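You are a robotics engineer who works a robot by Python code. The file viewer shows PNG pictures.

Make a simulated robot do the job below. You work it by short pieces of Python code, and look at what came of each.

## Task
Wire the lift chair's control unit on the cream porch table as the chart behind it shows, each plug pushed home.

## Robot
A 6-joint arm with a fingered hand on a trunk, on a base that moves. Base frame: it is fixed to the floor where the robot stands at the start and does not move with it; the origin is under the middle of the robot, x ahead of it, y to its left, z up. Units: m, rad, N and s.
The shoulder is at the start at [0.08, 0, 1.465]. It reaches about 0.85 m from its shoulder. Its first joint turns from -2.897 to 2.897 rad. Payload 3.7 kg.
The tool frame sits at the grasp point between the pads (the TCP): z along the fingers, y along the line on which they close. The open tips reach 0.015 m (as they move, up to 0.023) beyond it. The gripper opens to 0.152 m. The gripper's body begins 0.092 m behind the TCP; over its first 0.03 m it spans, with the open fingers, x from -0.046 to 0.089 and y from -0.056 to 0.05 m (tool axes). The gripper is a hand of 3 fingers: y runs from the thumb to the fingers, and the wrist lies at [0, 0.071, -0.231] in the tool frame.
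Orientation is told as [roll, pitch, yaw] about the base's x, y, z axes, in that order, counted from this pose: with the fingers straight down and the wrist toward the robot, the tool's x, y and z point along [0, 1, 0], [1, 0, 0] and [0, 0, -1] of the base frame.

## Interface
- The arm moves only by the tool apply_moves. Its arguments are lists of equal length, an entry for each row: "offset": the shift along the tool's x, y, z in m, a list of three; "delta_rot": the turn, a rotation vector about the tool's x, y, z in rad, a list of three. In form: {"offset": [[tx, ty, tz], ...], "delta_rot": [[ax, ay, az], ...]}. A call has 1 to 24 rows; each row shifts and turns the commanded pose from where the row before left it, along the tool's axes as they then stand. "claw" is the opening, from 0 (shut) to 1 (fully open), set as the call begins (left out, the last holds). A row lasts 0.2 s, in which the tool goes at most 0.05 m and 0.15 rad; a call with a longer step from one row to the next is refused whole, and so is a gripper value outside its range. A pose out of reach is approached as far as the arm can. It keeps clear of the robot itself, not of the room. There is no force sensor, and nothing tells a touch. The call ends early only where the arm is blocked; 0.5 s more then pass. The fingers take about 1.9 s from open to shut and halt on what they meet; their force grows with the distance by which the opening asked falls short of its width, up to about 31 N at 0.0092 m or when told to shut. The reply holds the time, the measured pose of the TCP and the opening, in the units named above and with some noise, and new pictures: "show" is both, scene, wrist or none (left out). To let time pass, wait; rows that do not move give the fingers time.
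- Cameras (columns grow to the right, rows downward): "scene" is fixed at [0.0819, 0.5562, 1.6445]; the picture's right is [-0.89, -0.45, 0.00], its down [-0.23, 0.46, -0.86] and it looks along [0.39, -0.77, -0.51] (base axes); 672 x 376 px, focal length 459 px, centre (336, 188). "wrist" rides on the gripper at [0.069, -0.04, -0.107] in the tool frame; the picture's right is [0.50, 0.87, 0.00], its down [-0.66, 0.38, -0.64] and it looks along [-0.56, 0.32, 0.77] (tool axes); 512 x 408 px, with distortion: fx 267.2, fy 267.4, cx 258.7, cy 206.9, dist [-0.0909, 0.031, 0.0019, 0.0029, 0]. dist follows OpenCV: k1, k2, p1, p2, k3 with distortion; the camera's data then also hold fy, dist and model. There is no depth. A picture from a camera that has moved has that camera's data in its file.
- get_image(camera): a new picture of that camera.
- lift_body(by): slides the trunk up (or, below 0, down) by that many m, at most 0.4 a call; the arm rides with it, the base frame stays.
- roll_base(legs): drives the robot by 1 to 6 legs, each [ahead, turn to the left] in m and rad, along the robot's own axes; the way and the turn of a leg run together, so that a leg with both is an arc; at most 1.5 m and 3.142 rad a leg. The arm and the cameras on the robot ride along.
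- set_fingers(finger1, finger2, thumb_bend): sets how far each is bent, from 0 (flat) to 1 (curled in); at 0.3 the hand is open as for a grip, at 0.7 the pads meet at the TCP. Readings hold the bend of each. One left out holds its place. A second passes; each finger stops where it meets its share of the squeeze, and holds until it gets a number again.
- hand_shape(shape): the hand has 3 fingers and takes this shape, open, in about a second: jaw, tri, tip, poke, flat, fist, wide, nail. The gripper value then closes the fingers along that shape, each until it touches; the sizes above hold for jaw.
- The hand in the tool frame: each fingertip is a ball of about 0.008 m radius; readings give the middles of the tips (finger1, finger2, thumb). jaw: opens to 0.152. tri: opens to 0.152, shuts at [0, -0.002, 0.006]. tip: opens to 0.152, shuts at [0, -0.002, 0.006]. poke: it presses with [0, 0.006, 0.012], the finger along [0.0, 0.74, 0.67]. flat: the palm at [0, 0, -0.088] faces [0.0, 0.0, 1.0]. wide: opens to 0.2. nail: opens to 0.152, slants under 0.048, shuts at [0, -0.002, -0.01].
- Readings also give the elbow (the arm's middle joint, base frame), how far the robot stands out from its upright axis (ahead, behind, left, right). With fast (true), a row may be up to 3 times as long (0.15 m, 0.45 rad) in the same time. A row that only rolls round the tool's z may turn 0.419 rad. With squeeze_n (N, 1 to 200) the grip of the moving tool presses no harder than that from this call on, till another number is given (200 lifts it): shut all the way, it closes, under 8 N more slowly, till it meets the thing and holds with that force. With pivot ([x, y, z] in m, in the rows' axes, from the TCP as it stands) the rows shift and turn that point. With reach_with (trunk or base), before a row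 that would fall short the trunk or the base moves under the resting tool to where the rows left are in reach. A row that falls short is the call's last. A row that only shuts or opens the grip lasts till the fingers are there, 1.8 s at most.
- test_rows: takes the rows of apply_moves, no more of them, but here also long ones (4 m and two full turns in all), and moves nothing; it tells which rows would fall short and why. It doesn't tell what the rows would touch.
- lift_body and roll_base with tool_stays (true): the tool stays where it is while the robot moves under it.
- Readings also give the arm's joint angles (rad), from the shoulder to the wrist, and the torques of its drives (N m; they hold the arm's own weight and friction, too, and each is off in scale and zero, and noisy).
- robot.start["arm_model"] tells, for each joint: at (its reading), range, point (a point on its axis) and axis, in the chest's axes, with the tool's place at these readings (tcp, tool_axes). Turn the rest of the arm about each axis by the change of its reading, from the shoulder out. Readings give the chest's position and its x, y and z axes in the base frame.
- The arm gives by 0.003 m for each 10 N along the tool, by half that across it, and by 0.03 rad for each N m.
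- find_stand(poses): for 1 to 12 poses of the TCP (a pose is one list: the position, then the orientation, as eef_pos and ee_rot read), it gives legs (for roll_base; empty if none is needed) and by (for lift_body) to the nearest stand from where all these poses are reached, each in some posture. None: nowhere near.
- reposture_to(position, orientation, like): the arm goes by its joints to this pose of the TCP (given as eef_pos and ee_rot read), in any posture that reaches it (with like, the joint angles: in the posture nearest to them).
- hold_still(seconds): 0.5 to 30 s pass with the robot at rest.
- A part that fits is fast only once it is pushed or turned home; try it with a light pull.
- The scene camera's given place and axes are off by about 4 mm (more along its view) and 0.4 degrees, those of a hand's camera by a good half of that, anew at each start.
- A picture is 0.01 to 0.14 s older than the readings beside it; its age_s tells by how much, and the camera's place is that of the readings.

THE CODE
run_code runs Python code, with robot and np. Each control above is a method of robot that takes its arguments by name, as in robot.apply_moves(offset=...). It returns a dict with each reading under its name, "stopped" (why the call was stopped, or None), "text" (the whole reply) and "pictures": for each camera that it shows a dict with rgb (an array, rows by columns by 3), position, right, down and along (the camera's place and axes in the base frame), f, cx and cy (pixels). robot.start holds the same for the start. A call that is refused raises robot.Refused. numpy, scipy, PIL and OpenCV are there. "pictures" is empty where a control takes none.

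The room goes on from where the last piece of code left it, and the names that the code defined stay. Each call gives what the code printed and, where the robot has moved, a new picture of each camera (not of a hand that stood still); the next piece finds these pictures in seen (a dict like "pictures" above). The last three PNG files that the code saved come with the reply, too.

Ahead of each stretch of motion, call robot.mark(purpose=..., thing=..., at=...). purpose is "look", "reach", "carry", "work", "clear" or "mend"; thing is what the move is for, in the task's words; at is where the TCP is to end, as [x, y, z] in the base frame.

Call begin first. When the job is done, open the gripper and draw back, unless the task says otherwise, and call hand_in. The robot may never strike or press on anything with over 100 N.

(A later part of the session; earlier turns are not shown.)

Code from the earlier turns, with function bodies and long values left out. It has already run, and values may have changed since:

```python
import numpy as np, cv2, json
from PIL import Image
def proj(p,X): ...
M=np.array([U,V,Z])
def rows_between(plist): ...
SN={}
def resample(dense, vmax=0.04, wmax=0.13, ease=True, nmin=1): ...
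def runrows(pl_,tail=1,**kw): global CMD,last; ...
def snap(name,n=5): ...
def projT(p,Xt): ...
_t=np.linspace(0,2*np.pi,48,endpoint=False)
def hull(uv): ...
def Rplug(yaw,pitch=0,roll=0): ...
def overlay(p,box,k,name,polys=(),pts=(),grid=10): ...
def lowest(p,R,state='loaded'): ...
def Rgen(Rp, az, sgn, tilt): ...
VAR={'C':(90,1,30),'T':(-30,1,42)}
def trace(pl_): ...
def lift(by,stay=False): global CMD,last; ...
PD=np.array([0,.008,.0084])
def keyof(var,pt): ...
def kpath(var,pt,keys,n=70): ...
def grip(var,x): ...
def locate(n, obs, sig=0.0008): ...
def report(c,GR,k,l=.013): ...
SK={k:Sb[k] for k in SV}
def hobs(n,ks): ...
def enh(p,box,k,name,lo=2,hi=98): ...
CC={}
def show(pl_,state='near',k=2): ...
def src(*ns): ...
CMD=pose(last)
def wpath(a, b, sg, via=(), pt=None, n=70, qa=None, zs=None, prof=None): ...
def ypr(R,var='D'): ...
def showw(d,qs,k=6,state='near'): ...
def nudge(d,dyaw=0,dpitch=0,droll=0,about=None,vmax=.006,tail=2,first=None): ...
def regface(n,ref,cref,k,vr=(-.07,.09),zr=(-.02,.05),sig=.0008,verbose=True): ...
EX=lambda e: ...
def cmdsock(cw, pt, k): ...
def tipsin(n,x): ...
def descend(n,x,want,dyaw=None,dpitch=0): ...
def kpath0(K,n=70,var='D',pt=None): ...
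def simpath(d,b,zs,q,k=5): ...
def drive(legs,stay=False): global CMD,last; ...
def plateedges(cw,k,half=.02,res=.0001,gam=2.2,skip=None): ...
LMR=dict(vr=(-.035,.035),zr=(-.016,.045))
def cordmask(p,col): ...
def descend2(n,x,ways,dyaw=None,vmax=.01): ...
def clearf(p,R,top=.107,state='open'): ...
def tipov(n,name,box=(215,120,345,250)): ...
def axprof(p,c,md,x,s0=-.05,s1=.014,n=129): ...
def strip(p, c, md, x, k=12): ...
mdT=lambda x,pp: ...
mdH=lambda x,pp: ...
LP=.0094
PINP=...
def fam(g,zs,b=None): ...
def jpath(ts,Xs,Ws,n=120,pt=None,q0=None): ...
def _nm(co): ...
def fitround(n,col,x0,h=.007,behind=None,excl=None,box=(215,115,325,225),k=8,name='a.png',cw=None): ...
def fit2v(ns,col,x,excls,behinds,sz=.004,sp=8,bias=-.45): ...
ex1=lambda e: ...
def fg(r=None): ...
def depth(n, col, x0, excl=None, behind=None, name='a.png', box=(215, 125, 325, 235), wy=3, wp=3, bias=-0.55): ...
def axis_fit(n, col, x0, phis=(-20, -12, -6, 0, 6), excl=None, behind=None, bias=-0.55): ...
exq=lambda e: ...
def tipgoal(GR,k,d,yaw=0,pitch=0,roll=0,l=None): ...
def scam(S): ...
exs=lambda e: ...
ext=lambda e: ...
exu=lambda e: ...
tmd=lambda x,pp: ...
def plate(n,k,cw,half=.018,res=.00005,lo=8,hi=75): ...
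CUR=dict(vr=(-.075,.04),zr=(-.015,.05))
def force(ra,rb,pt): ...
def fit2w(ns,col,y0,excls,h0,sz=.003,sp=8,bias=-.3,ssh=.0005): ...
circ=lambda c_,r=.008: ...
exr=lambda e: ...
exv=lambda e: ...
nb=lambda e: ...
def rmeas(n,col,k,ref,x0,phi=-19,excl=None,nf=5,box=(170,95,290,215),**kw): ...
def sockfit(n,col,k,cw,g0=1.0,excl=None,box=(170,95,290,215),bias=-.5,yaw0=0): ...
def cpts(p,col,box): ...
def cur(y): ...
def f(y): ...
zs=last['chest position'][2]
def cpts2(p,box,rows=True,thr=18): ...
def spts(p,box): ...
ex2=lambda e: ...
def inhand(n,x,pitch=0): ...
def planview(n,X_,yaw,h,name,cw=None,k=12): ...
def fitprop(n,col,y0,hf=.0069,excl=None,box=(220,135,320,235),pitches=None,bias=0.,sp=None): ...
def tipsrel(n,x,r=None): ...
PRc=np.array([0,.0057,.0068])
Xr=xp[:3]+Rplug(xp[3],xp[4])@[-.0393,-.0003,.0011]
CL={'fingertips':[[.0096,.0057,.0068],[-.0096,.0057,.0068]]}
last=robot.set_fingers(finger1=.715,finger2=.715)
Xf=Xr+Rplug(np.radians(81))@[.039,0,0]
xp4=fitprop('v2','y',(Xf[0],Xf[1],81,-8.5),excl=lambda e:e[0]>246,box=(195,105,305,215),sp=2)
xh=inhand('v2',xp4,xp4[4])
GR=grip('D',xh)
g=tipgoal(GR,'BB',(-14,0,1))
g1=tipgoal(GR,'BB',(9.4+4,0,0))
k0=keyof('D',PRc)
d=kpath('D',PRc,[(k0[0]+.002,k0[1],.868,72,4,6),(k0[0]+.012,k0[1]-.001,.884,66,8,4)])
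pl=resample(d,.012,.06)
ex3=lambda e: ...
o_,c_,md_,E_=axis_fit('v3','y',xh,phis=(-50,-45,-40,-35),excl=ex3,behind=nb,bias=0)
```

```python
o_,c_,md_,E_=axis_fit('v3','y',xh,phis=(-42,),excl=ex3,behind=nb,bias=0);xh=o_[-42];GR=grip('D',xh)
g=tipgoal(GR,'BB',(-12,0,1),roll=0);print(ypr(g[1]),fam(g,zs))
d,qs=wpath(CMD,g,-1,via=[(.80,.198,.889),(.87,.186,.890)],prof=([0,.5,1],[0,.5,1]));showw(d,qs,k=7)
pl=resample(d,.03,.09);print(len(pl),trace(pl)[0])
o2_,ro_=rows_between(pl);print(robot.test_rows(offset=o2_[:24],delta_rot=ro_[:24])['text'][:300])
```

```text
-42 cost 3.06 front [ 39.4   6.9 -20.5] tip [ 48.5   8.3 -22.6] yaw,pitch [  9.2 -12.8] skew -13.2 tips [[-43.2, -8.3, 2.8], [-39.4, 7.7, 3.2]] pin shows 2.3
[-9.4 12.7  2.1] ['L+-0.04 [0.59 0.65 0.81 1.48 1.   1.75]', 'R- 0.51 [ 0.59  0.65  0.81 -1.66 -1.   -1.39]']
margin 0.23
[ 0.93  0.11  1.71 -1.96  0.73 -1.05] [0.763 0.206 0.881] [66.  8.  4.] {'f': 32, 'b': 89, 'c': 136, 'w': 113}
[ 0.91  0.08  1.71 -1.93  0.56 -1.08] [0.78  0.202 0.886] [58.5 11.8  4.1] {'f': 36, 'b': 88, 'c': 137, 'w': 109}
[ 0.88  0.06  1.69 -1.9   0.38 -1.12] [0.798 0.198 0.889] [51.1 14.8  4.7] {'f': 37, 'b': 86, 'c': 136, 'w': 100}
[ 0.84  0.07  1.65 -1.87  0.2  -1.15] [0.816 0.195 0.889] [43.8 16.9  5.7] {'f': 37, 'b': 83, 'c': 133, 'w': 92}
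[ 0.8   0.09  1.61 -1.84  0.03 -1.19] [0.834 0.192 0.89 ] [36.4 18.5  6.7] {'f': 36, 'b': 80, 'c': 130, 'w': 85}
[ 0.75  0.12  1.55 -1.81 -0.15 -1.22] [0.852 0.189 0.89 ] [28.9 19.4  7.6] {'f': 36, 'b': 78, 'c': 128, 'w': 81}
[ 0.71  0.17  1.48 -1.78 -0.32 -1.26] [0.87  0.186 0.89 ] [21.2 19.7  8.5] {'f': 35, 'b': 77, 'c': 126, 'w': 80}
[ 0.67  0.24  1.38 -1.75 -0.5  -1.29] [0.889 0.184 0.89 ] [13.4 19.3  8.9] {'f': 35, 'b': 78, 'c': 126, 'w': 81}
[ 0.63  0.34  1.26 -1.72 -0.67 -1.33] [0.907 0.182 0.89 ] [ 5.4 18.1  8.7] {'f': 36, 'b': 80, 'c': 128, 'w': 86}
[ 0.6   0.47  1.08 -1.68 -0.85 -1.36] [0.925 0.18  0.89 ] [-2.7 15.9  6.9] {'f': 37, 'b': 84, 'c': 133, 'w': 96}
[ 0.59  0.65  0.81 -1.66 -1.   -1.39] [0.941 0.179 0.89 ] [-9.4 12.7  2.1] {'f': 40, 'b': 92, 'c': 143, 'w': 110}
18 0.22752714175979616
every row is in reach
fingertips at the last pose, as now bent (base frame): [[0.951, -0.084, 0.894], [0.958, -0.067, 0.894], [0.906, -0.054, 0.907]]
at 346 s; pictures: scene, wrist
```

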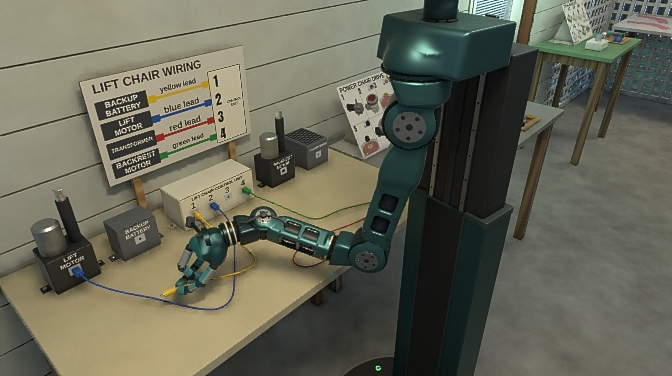

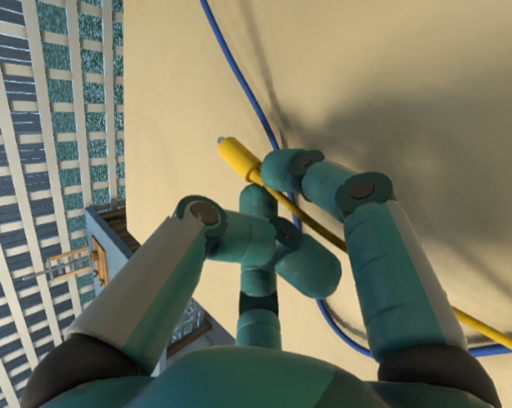

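```python
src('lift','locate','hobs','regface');print(LMR,CUR)
for z_ in(zs,zs-.04,zs-.07): print(z_,fam(tipgoal(GR,'BB',(24,0,0)),z_),fam(g,z_))
runrows(pl,tail=0);fg()
```

```text
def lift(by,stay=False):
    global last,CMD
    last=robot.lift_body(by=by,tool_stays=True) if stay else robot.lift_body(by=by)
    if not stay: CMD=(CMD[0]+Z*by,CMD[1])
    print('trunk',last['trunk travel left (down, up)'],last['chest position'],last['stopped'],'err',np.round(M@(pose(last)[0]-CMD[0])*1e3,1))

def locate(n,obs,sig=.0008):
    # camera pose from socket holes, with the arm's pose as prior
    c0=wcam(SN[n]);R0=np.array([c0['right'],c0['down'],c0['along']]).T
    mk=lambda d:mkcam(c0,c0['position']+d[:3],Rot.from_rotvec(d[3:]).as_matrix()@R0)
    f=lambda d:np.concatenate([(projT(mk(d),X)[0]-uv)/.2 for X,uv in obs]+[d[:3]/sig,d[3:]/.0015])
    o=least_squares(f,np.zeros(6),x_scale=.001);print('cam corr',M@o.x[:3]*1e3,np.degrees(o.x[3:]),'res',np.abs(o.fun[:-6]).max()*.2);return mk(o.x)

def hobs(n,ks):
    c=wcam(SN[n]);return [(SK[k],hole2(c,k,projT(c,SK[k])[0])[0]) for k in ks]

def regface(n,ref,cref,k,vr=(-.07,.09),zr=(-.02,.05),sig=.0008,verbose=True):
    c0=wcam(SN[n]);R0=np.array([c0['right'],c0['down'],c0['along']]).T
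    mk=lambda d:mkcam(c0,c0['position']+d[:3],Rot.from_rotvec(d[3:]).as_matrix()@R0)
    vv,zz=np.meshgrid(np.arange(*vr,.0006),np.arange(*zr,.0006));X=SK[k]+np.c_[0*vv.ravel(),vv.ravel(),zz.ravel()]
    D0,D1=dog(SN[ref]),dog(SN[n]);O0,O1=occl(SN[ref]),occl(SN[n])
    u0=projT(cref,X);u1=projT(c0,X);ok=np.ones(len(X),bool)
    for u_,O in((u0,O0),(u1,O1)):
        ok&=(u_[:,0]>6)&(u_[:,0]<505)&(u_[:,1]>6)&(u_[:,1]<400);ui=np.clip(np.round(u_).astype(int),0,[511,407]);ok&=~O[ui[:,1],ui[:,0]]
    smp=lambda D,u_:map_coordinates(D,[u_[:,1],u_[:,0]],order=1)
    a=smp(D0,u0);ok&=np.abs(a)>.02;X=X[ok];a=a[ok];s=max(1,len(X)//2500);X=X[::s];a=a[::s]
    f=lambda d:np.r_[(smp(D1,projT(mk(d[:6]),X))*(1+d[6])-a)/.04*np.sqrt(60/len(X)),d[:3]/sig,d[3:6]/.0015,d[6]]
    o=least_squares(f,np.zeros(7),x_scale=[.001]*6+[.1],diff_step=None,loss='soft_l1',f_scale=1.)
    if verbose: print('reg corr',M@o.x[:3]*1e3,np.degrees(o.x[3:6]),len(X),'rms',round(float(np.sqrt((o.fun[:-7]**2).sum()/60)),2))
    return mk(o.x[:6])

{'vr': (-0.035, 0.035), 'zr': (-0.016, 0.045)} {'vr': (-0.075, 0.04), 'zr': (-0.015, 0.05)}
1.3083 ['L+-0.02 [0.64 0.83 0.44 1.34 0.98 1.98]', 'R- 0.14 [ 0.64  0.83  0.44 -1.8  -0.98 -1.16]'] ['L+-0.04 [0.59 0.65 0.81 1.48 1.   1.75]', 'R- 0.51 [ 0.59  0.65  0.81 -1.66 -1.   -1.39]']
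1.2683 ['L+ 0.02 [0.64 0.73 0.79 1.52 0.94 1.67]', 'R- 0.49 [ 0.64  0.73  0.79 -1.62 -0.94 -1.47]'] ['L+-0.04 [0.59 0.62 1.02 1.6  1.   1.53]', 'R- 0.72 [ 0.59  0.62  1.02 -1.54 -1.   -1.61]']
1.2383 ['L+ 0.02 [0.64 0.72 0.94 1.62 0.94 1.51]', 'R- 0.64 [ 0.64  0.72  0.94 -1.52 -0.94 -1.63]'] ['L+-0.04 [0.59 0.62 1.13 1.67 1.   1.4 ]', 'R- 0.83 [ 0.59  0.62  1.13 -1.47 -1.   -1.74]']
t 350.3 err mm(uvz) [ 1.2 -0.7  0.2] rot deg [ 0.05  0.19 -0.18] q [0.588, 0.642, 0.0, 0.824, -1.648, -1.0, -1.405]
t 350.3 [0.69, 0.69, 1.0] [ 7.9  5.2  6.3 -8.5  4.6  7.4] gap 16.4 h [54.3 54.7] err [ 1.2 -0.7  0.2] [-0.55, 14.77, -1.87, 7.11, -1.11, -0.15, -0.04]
at 350 s; pictures: scene, wrist
```

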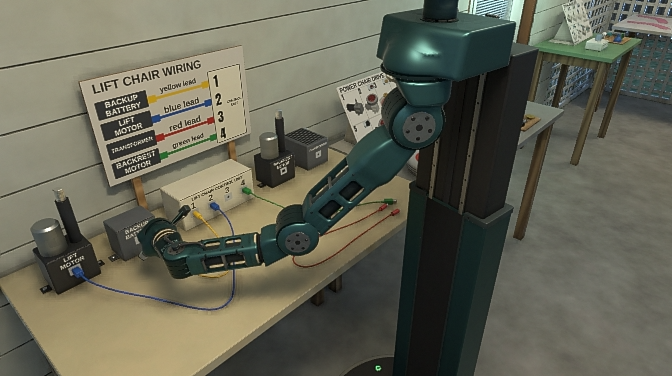

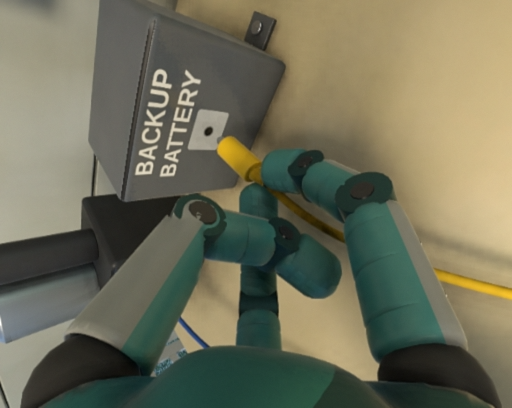

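```python
snap('w0',5);CC['w0']=locate('w0',hobs('w0',('BB',)))
lift(-.04,stay=True);snap('w1',6);CC['w1']=locate('w1',hobs('w1',('BB',)))
ex3=lambda e:e[0]>243 and e[1]>150
def rm2(n,col,k,x0,phis,cw,excl,box=(185,105,285,205),show=0):
    o_,c_,md_,E_=axis_fit(n,col,x0,phis=phis,excl=excl,behind=nb,bias=0)
    for ph in phis: print(ph,end=' ');report(cw,grip('D',o_[ph]),k,LP)
    x=o_[phis[show]]
    overlay(SN[n],box,9,'a.png',[hull(proj(c_,md_(x))),hull(proj(c_,md_(x,PINP))),projT(cw,SK[k]+np.c_[0*_t,.00325*np.cos(_t),.00325*np.sin(_t)])],list(E_))
    enh(SN[n],box,9,'c.png');Image.fromarray(strip(SN[n],c_,md_,x,14)).save('b.png');fg();return o_
o_=rm2('w1','y','BB',xh,(-42,-45,-39,-36),CC['w1'],ex3)
```

```text
cam corr [-0.223  0.035 -0.254] [0.001 0.012 0.004] res 0.012403317767649469
trunk [-0.629, 0.211] [0.3057, -0.3254, 1.2699] None err [ 0.9 -2.1  1.1]
cam corr [-0.168  0.808  0.266] [ 0.02  -0.009  0.024] res 0.03162727858838821
-42 cost 0.43 front [ 39.    6.1 -18.9] tip [ 48.1   7.5 -21. ] yaw,pitch [  8.6 -12.9] skew -12.7 tips [[-42.3, -8.0, 1.4], [-38.7, 8.0, 1.7]] pin shows 2.3
-45 cost 1.05 front [ 39.9   7.1 -20.8] tip [ 48.8   8.7 -23.3] yaw,pitch [  9.9 -15.7] skew -13.9 tips [[-44.0, -7.9, 0.8], [-40.0, 8.1, 1.4]] pin shows 1.7
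-39 cost 0.63 front [ 38.3   5.2 -17.3] tip [ 47.4   6.4 -18.9] yaw,pitch [  7.3 -10.1] skew -11.4 tips [[-40.8, -8.1, 2.0], [-37.6, 8.0, 2.0]] pin shows 2.9
-36 cost 1.53 front [ 37.5   4.3 -15.7] tip [ 46.8   5.3 -16.9] yaw,pitch [ 6.  -7.3] skew -10.2 tips [[-39.5, -8.2, 2.5], [-36.6, 8.0, 2.4]] pin shows 3.5
-42 front-sock [-22.915  -2.283   3.237] tip-sock [-13.515  -2.385   3.192] yaw,pitch,roll [-0.623 -0.277  0.208]
-45 front-sock [-21.531  -1.425   1.676] tip-sock [-12.145  -1.313   1.179] yaw,pitch,roll [ 0.684 -3.033 -0.086]
-39 front-sock [-24.17   -3.069   4.667] tip-sock [-14.784  -3.381   5.077] yaw,pitch,roll [-1.906  2.498  0.491]
-36 front-sock [-25.353  -3.818   6.036] tip-sock [-16.007  -4.338   6.901] yaw,pitch,roll [-3.19   5.282  0.77 ]
sin tilt 0.614
t 351.5 [0.69, 0.69, 1.0] [ 7.9  5.2  6.3 -8.5  4.6  7.4] gap 16.4 h [55.2 55.6] err [ 0.9 -2.1  1.1] [-0.58, 15.38, -1.92, 6.74, -1.27, 0.0, 0.06]
at 351 s; pictures: scene, wrist, a.png, c.png, b.png
```

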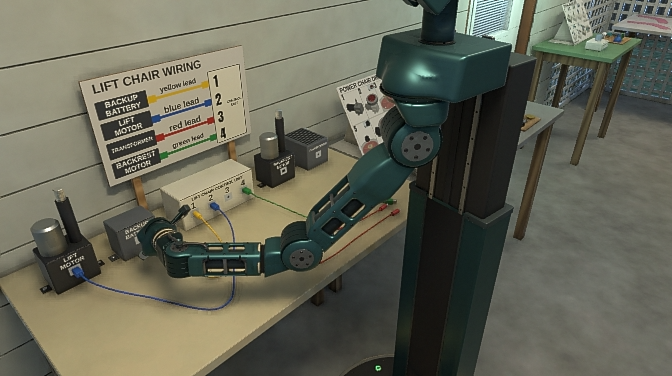

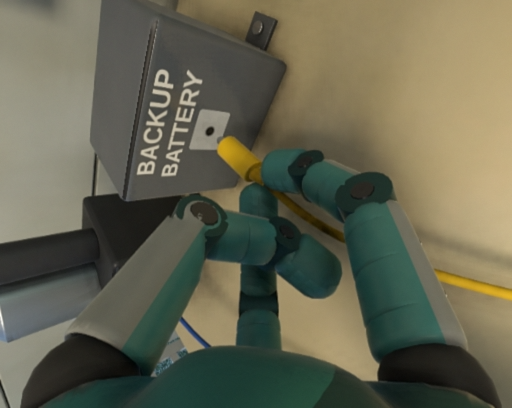

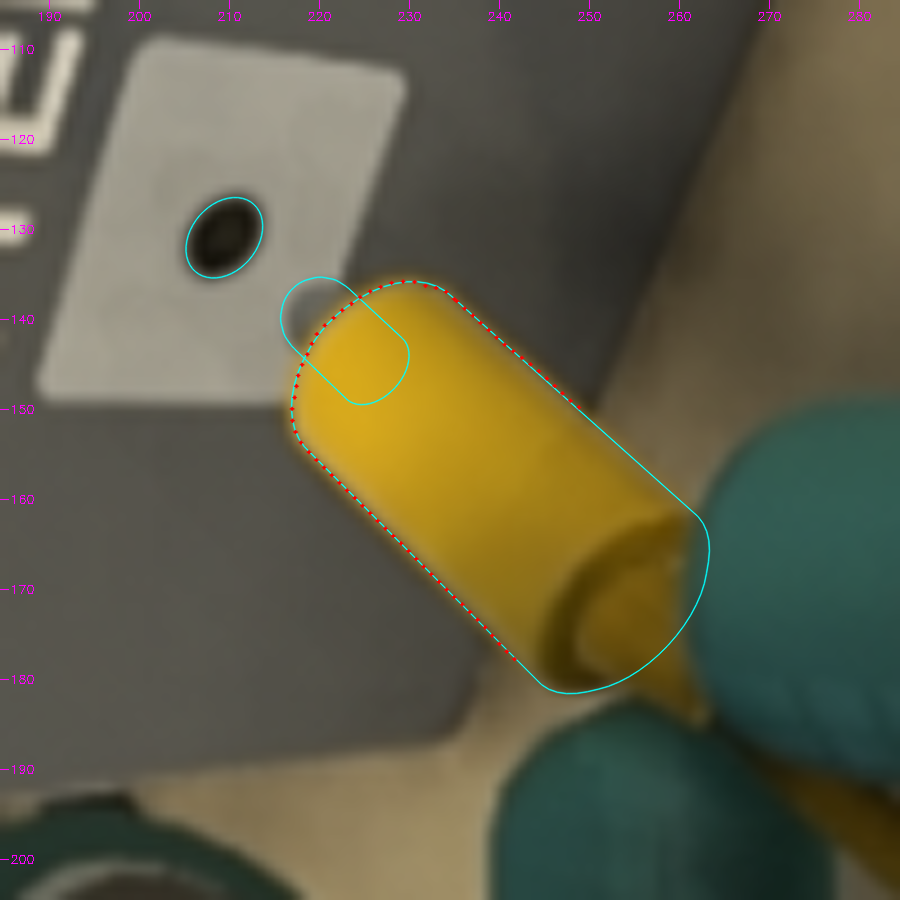

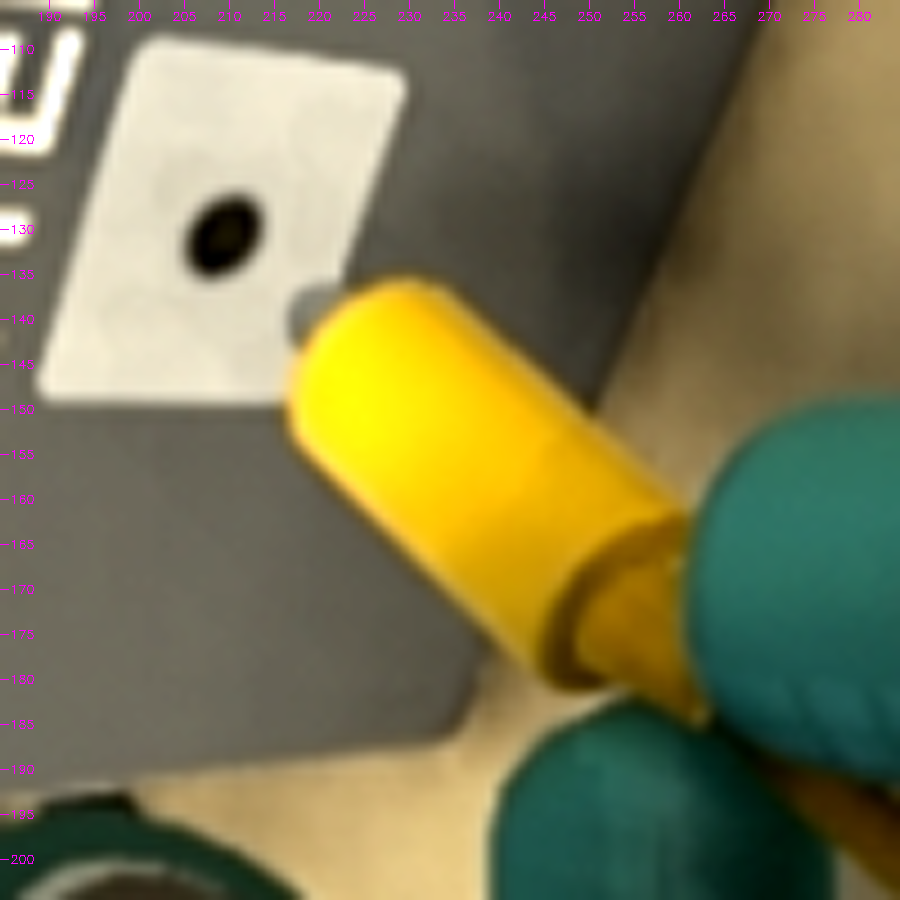

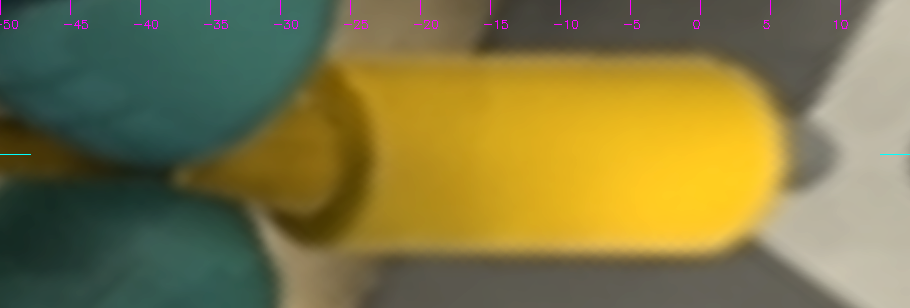

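```python
robot.mark(purpose='work',thing='yellow plug into the backup battery socket',at=tipgoal(GR,'BB',(9.4,0,0))[0].tolist())
xh=o_[-42];nudge((11.3+.5,2.2-.6,-2.8+.4),first=(6,1.6,-2.4),vmax=.004,tail=1);snap('w2',6);CC['w2']=regface('w2','w1',CC['w1'],'BB',**LMR)
o_=rm2('w2','y','BB',xh,(-42,-44,-40),CC['w2'],ex3)
```

```text
t 352.6 err mm(uvz) [ 0.6 -2.4  1.6] rot deg [ 0.05  0.01 -0.25] q [0.606, 0.658, 0.0, 0.935, -1.566, -0.977, -1.557]
reg corr [-0.416 -0.089 -0.428] [-0.012  0.045  0.01 ] 3645 rms 0.59
-42 cost 1.92 front [ 39.1   6.2 -19.3] tip [ 48.1   7.6 -21.4] yaw,pitch [  8.6 -13. ] skew -12.7 tips [[-42.4, -8.1, 1.6], [-38.8, 8.0, 1.9]] pin shows 2.3
-44 cost 1.66 front [ 39.7   6.9 -20.5] tip [ 48.6   8.4 -22.9] yaw,pitch [  9.5 -14.8] skew -13.5 tips [[-43.5, -8.0, 1.2], [-39.7, 8.0, 1.7]] pin shows 1.9
-40 cost 2.41 front [ 38.6   5.6 -18.1] tip [ 47.7   6.8 -19.9] yaw,pitch [  7.7 -11.1] skew -11.9 tips [[-41.4, -8.1, 2.0], [-38.0, 8.0, 2.2]] pin shows 2.7
-42 front-sock [-10.321  -1.286   0.624] tip-sock [-0.922 -1.397  0.577] yaw,pitch,roll [-0.676 -0.288  0.225]
-44 front-sock [-9.394 -0.717 -0.422] tip-sock [-0.001 -0.687 -0.772] yaw,pitch,roll [ 0.185 -2.138  0.031]
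-40 front-sock [-11.179  -1.815   1.607] tip-sock [-1.786 -2.064  1.866] yaw,pitch,roll [-1.515  1.578  0.411]
sin tilt 0.614
t 352.6 [0.69, 0.69, 1.0] [ 7.9  5.2  6.3 -8.5  4.6  7.4] gap 16.4 h [53.3 53.7] err [ 0.6 -2.4  1.6] [-0.53, 15.36, -1.89, 6.77, -1.11, -0.01, -0.02]
at 353 s; pictures: scene, wrist, a.png, c.png, b.png
```

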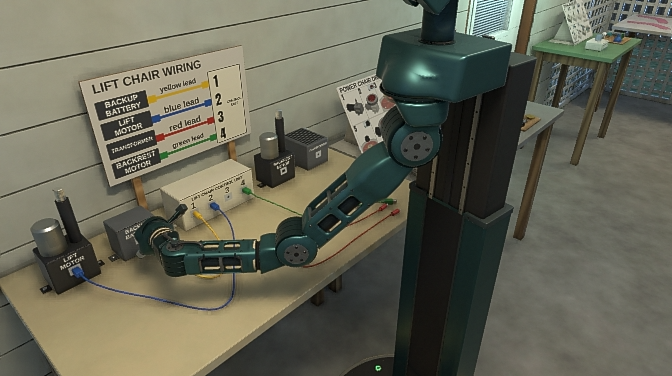

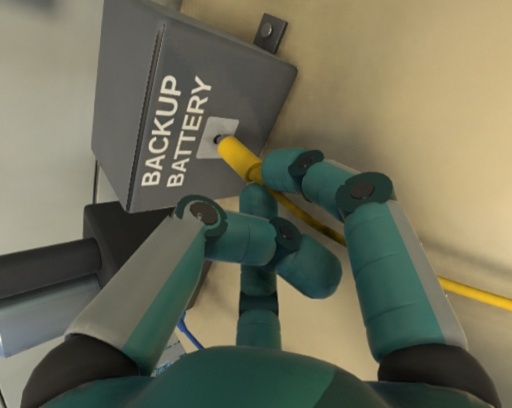

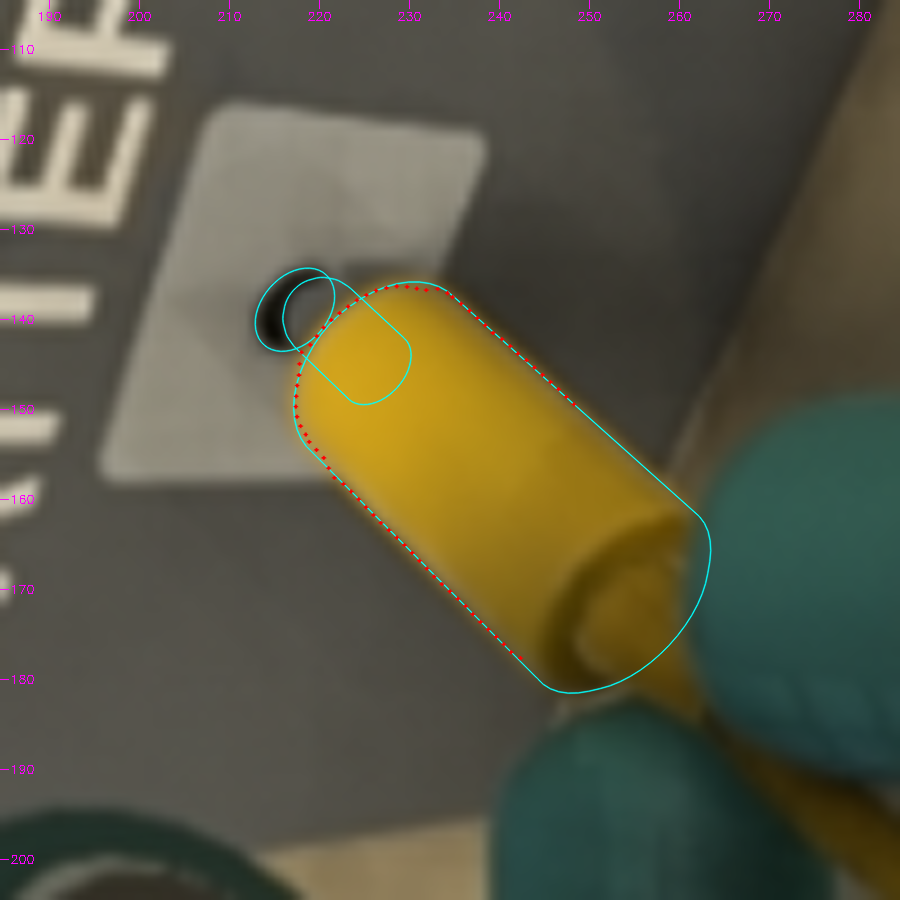

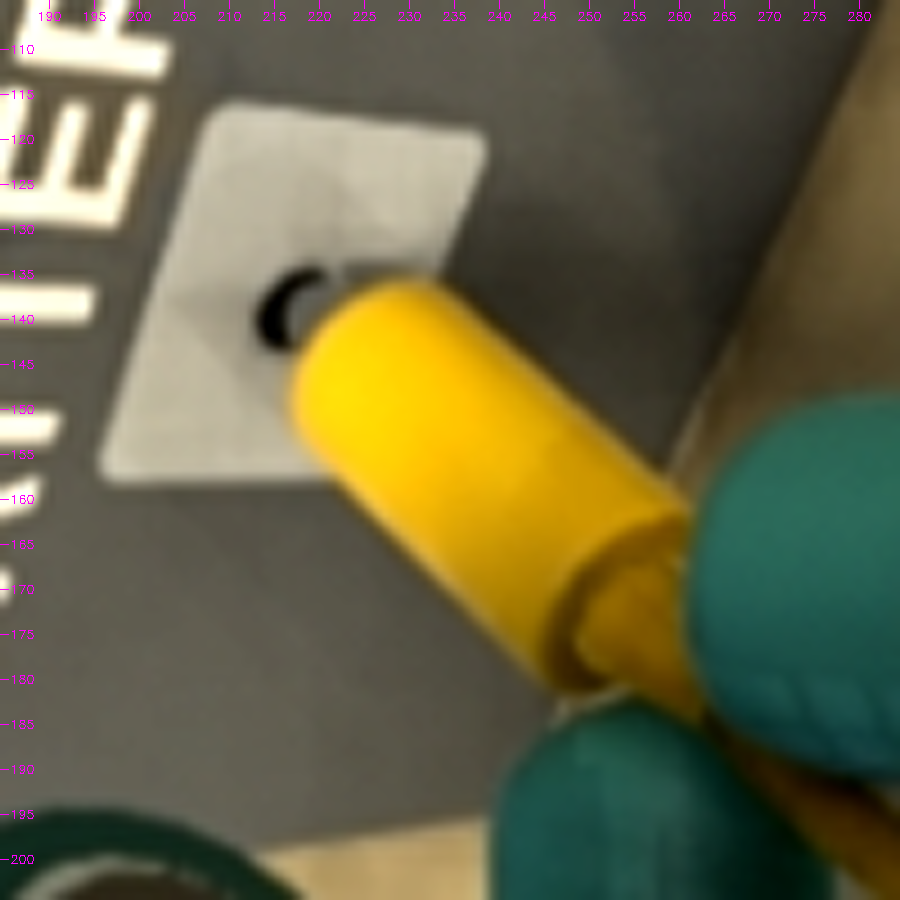

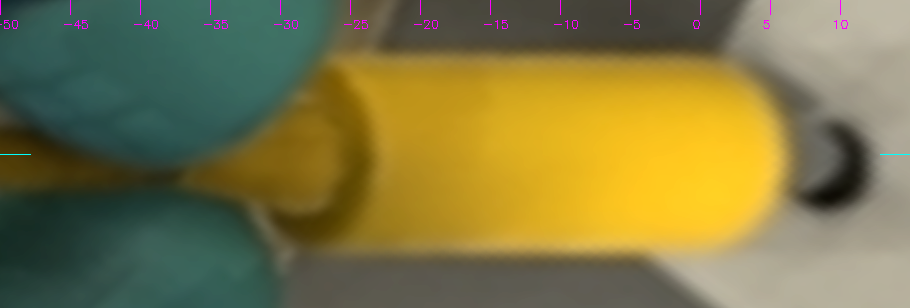

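```python
ra=last;xh=o_[-42];GR=grip('D',xh);tipT=GR[0]+GR[1][:,0]*LP
nudge((2.6,1.0,0),first=(.5,1.0,0),vmax=.002,tail=1);force(ra,last,tipT);snap('w3',6);CC['w3']=regface('w3','w1',CC['w1'],'BB',**LMR)
o_=rm2('w3','y','BB',xh,(-42,-44,-40),CC['w3'],ex3)
```

```text
t 353.3 err mm(uvz) [-0.5 -2.8  0.9] rot deg [ 0.05  0.19 -0.07] q [0.607, 0.663, 0.0, 0.925, -1.569, -0.977, -1.55]
robot pushes with (u,v,z) [-0.3 -0.   0.4] +- [1.1 0.3 0.5] resid [ 0.05 -0.08  0.14  0.05 -0.02  0.01]
reg corr [-1.168  0.5    0.2  ] [0.013 0.01  0.022] 3571 rms 0.53
-42 cost 1.97 front [ 39.1   6.2 -19.2] tip [ 48.1   7.5 -21.3] yaw,pitch [  8.6 -13. ] skew -12.7 tips [[-42.4, -8.1, 1.6], [-38.8, 8.0, 1.9]] pin shows 2.3
-44 cost 1.79 front [ 39.6   6.9 -20.5] tip [ 48.6   8.3 -22.9] yaw,pitch [  9.5 -14.8] skew -13.5 tips [[-43.5, -8.0, 1.2], [-39.7, 8.0, 1.7]] pin shows 1.9
-40 cost 2.39 front [ 38.5   5.6 -18.1] tip [ 47.7   6.8 -19.9] yaw,pitch [  7.7 -11.1] skew -11.8 tips [[-41.4, -8.1, 2.0], [-38.0, 8.0, 2.1]] pin shows 2.7
-42 front-sock [-9.189 -0.218  0.668] tip-sock [ 0.211 -0.313  0.609] yaw,pitch,roll [-0.58  -0.363  0.225]
-44 front-sock [-8.264  0.355 -0.381] tip-sock [ 1.128  0.402 -0.744] yaw,pitch,roll [ 0.285 -2.212  0.032]
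-40 front-sock [-10.049  -0.755   1.656] tip-sock [-0.656 -0.989  1.902] yaw,pitch,roll [-1.43   1.496  0.413]
sin tilt 0.614
t 353.3 [0.68, 0.69, 1.0] [ 7.9  5.2  6.3 -8.5  4.6  7.4] gap 16.4 h [52.6 53. ] err [-0.5 -2.8  0.9] [-0.57, 15.47, -1.86, 7.06, -1.13, -0.04, -0.01]
at 353 s; pictures: scene, wrist, a.png, c.png, b.png
```

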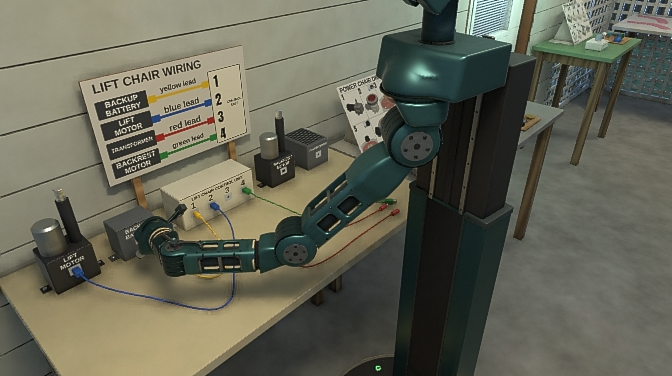

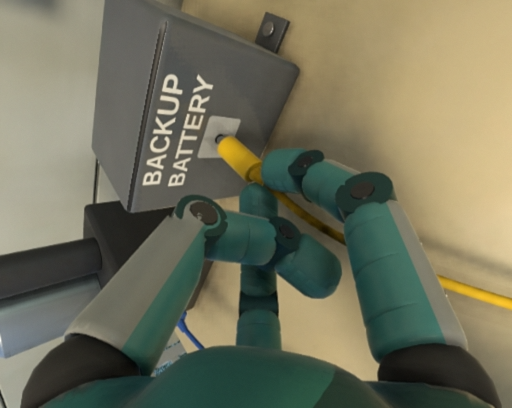

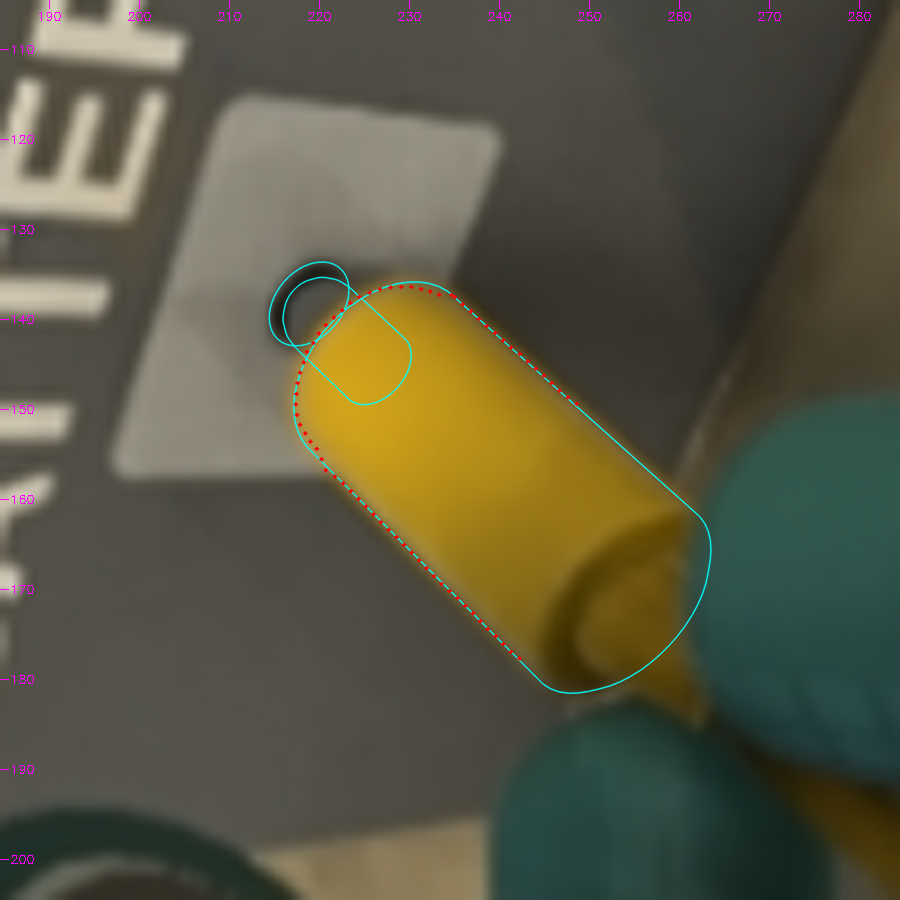

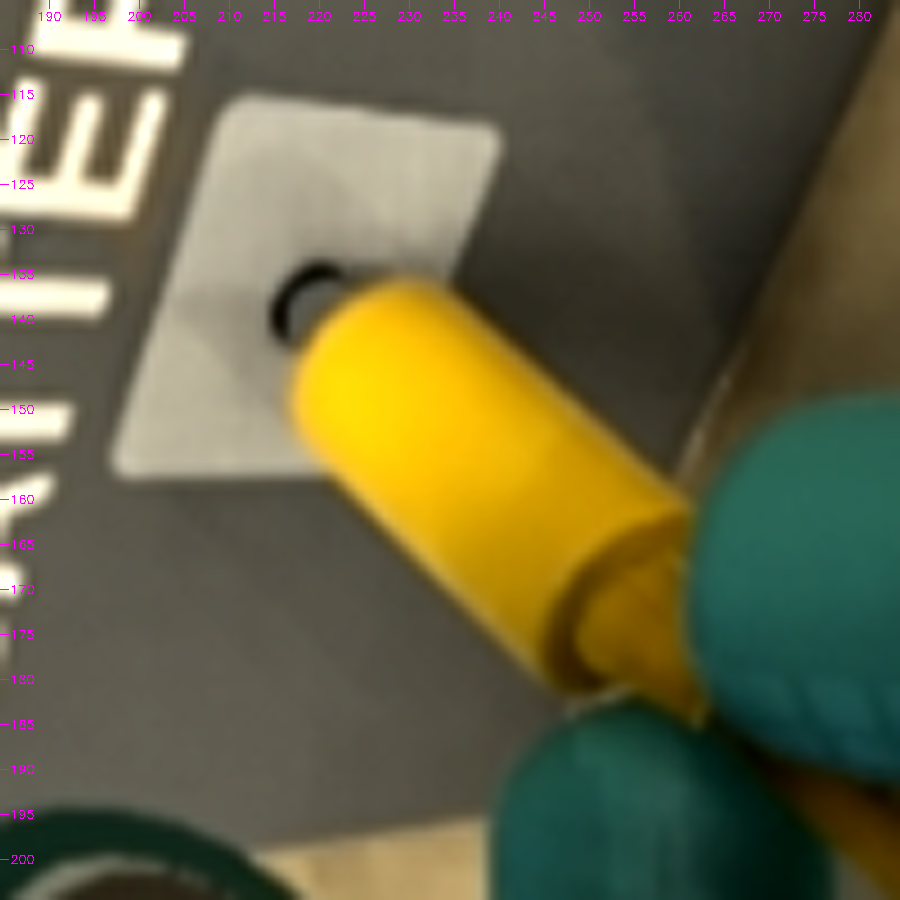

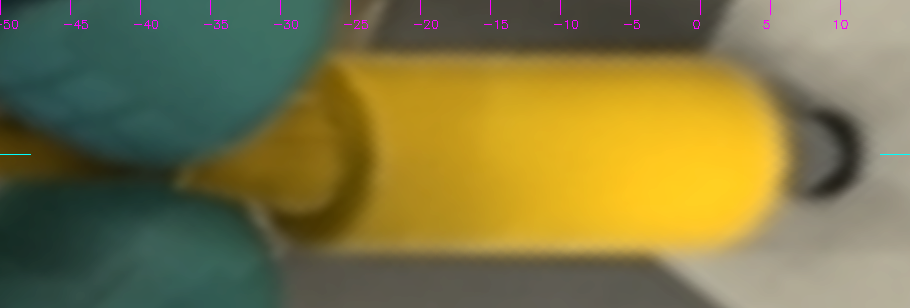

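```python
nudge((7,0,-.2),vmax=.002,tail=1);force(ra,last,tipT);snap('w4',6);CC['w4']=regface('w4','w1',CC['w1'],'BB',**LMR)
xs=sockfit('w4','y','BB',CC['w4'],5,excl=ex3,box=(190,105,290,205),bias=0);enh(SN['w4'],(190,105,290,205),9,'c.png');fg()
```

```text
t 354.4 err mm(uvz) [-3.1 -1.4  1.8] rot deg [0.07 0.3  0.05] q [0.614, 0.682, 0.0, 0.883, -1.581, -0.967, -1.525]
robot pushes with (u,v,z) [ 5.6 -0.   0.2] +- [1.1 0.3 0.5] resid [ 0.01  0.24 -0.    0.06 -0.02 -0.  ]
reg corr [-0.564  0.141 -0.652] [0.02  0.022 0.001] 3425 rms 0.54
front-sock [-5.96  0.08 -0.03] yaw,pitch [-0.3 -0.3] 69
tips [[-47.3, -7.3, 1.1], [-44.2, 8.4, 0.9], [-98.0, 7.4, 14.0]]
t 354.4 [0.68, 0.69, 1.0] [ 7.9  5.2  6.3 -8.   5.4  7.3] gap 15.9 h [53.3 53.1] err [-3.1 -1.4  1.8] [1.35, 17.2, -1.87, 7.39, -1.51, 0.13, 0.07]
at 354 s; pictures: scene, wrist, a.png, c.png
```

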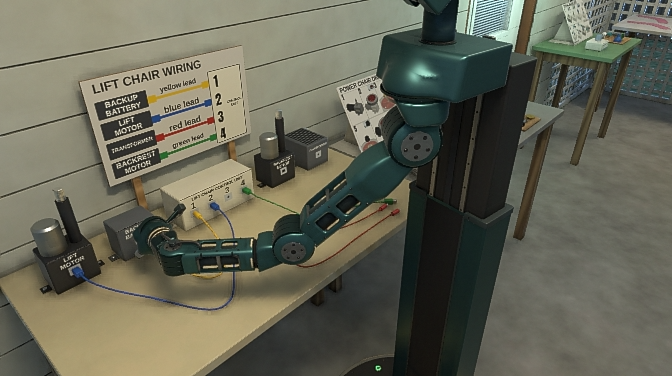

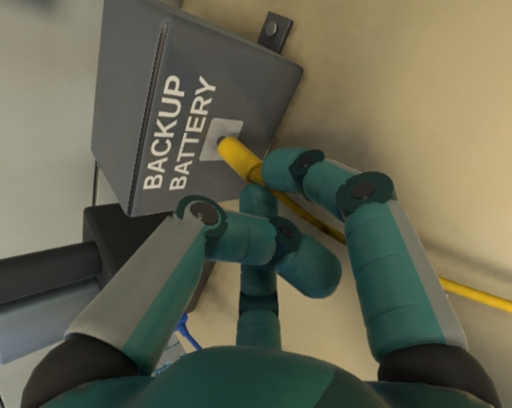

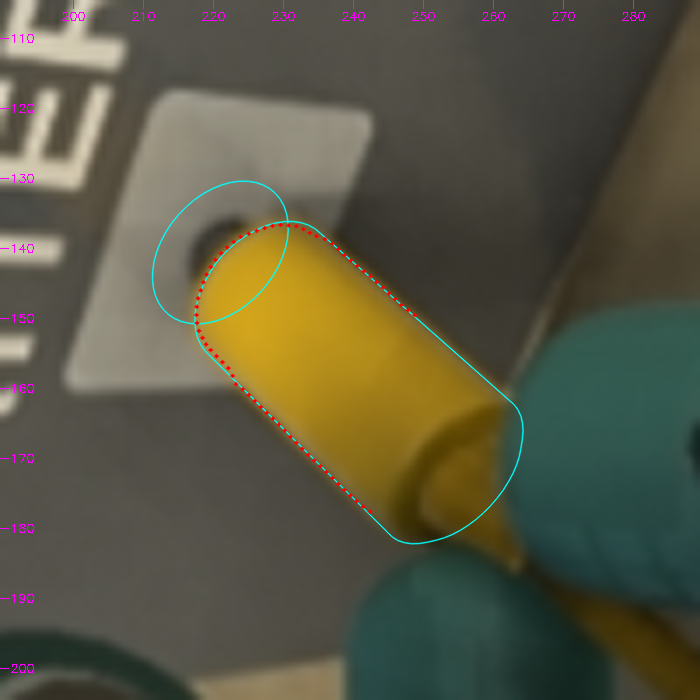

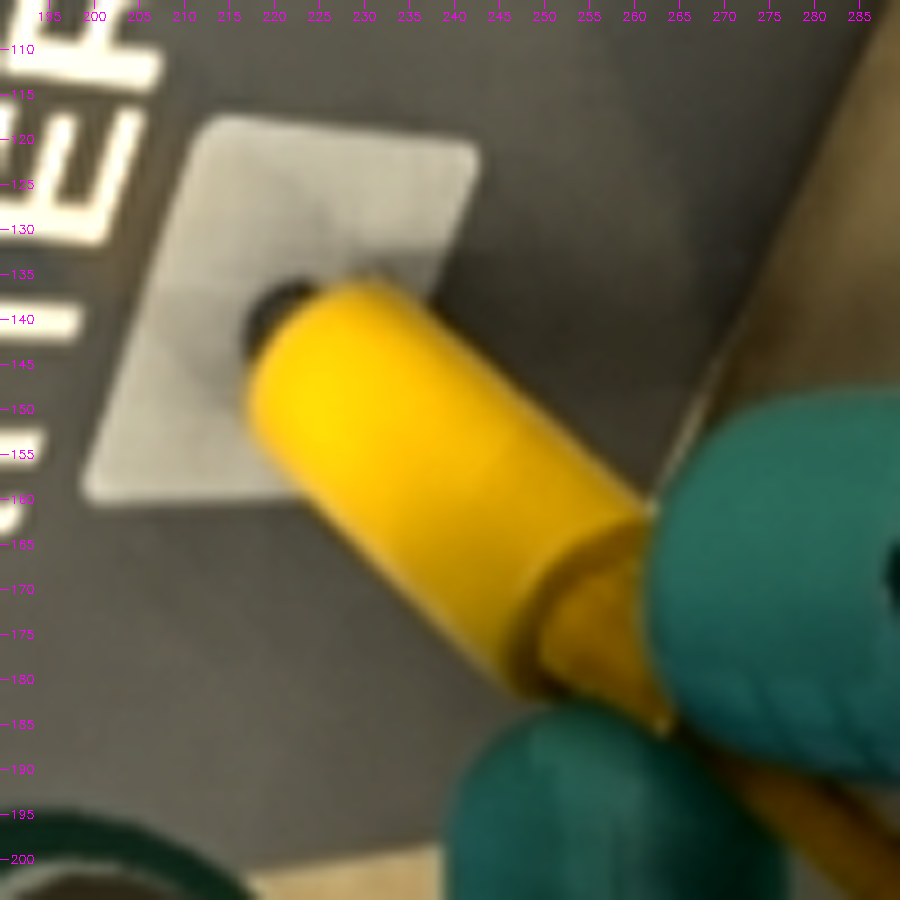

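```python
nudge((12,0,-.5),vmax=.002,tail=1);force(ra,last,tipT);snap('w5',6);CC['w5']=regface('w5','w1',CC['w1'],'BB',**LMR)
xs=sockfit('w5','y','BB',CC['w5'],1,excl=lambda e:e[0]>248 and e[1]>152,box=(190,105,290,205),bias=0);enh(SN['w5'],(190,105,290,205),9,'c.png');fg()
```

```text
t 356.5 err mm(uvz) [-3.5 -0.1  0.2] rot deg [0.15 0.29 0.14] q [0.63, 0.726, 0.0, 0.796, -1.611, -0.953, -1.471]
robot pushes with (u,v,z) [ 8.2 -0.6  0.5] +- [1.1 0.3 0.5] resid [-0.04  0.36 -0.19  0.03 -0.08  0.04]
reg corr [-0.43  -0.443 -0.67 ] [ 0.017  0.022 -0.023] 2875 rms 0.58
front-sock [ 0.39  0.29 -0.06] yaw,pitch [-1.6 -0.5] 68
tips [[-34.8, -6.4, 1.4], [-34.0, 8.0, 1.4], [-86.2, 9.1, 14.1]]
t 356.5 [0.7, 0.7, 1.0] [ 7.7  3.6  6.4 -6.6  4.9  5.7] gap 14.4 h [52.4 52.3] err [-3.5 -0.1  0.2] [2.55, 18.09, -1.91, 7.6, -1.84, -0.06, 0.09]
at 356 s; pictures: scene, wrist, a.png, c.png
```

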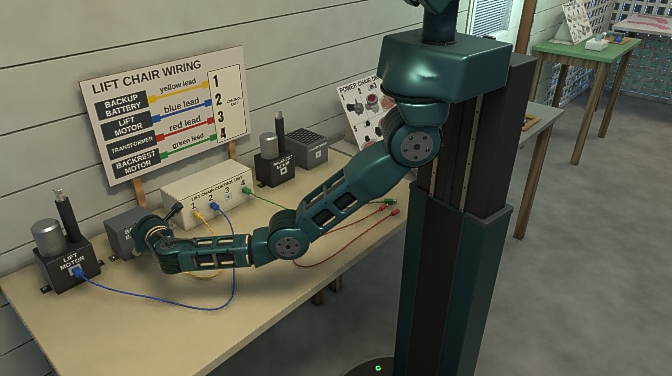

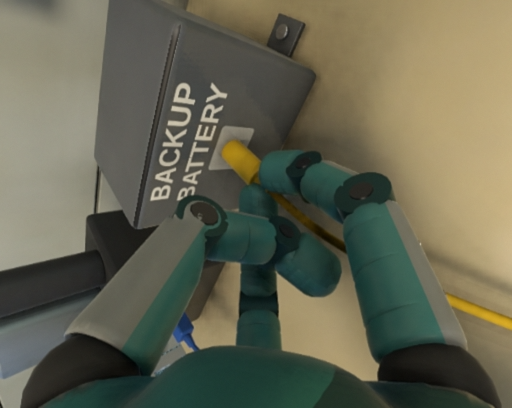

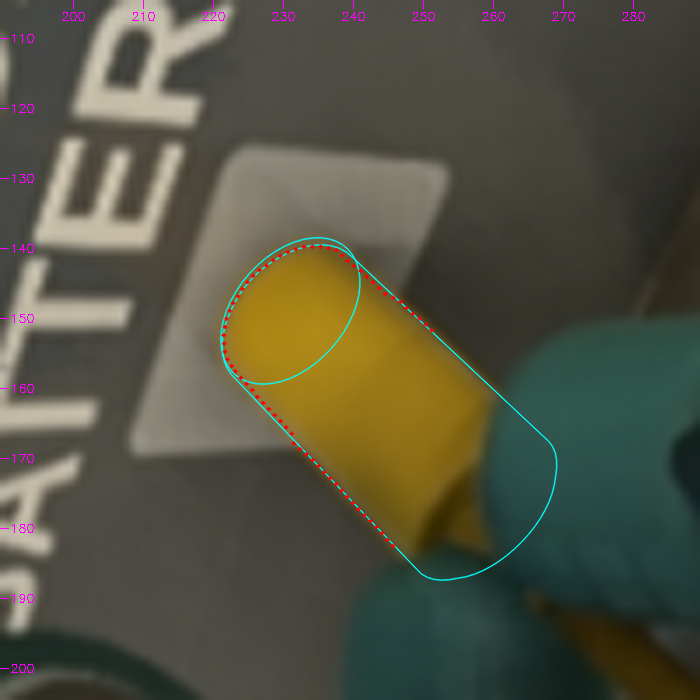

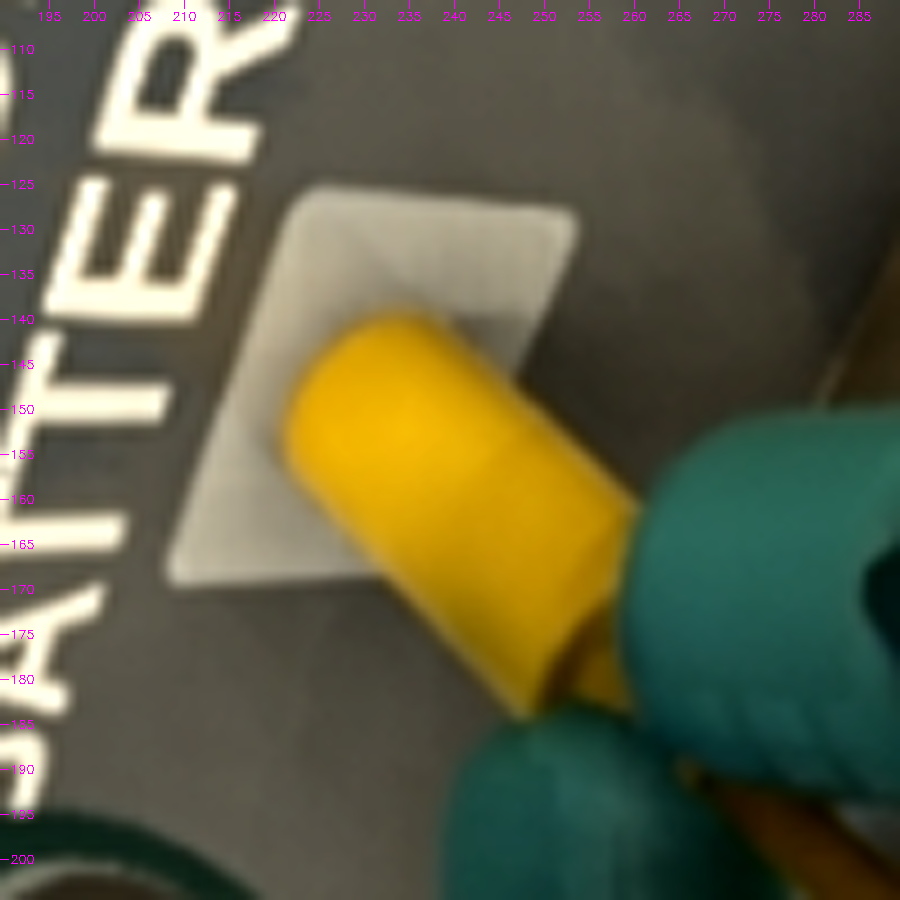

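```python
nudge((3,0,0),vmax=.002,tail=1);force(ra,last,tipT);snap('w6',4);CC['w6']=regface('w6','w5',CC['w5'],'BB',**LMR)
xs=sockfit('w6','y','BB',CC['w6'],0,excl=lambda e:e[0]>248 and e[1]>152,box=(190,105,290,205),bias=0);fg()
nudge((-12,0,0),vmax=.004,tail=1);force(ra,last,tipT);snap('w7',6);CC['w7']=regface('w7','w5',CC['w5'],'BB',**LMR)
xs=sockfit('w7','y','BB',CC['w7'],0,excl=lambda e:e[0]>243 and e[1]>150,box=(190,105,290,205),bias=0);enh(SN['w7'],(190,105,290,205),9,'c.png');fg()
```

```text
t 357.6 err mm(uvz) [-5.4  0.  -0.1] rot deg [0.02 0.43 0.02] q [0.632, 0.74, 0.0, 0.763, -1.623, -0.951, -1.45]
robot pushes with (u,v,z) [11.1 -0.3  0.1] +- [1.1 0.3 0.6] resid [-0.07  0.35 -0.29 -0.   -0.12  0.07]
reg corr [-0.295  0.341 -0.588] [-0.021  0.008  0.025] 2760 rms 0.3
front-sock [ 0.3   0.33 -0.08] yaw,pitch [-1.5 -0.3] 68
tips [[-34.0, -6.5, -0.3], [-32.0, 9.1, 1.5], [-86.4, 10.3, 13.4]]
t 357.6 [0.7, 0.7, 1.0] [ 8.8  4.6  6.1 -7.   3.9  5. ] gap 15.9 h [51.5 53.2] err [-5.4  0.  -0.1] [3.34, 18.66, -1.88, 7.69, -1.99, 0.02, 0.19]
t 358.9 err mm(uvz) [ 2.1 -2.8 -1.5] rot deg [ 0.15  0.11 -0.16] q [0.623, 0.702, 0.0, 0.84, -1.606, -0.962, -1.491]
robot pushes with (u,v,z) [-6.8  0.1  0.9] +- [1.1 0.3 0.5] resid [-0.11  0.51 -0.41 -0.02 -0.14  0.08]
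reg corr [ 0.071 -0.027  0.27 ] [-0.011 -0.012  0.008] 2821 rms 0.36
front-sock [ 0.4   0.08 -0.09] yaw,pitch [-0.2 -0.1] 65
tips [[-37.6, -8.0, 2.0], [-36.4, 6.8, 1.1], [-90.5, 6.7, 15.0]]
t 358.9 [0.7, 0.69, 1.0] [ 6.9  3.   5.7 -7.8  4.8  5.7] gap 14.8 h [51.6 50.8] err [ 2.1 -2.8 -1.5] [-3.0, 14.68, -1.87, 6.07, -0.81, -0.32, -0.03]
at 359 s; pictures: scene, wrist, a.png, c.png
```

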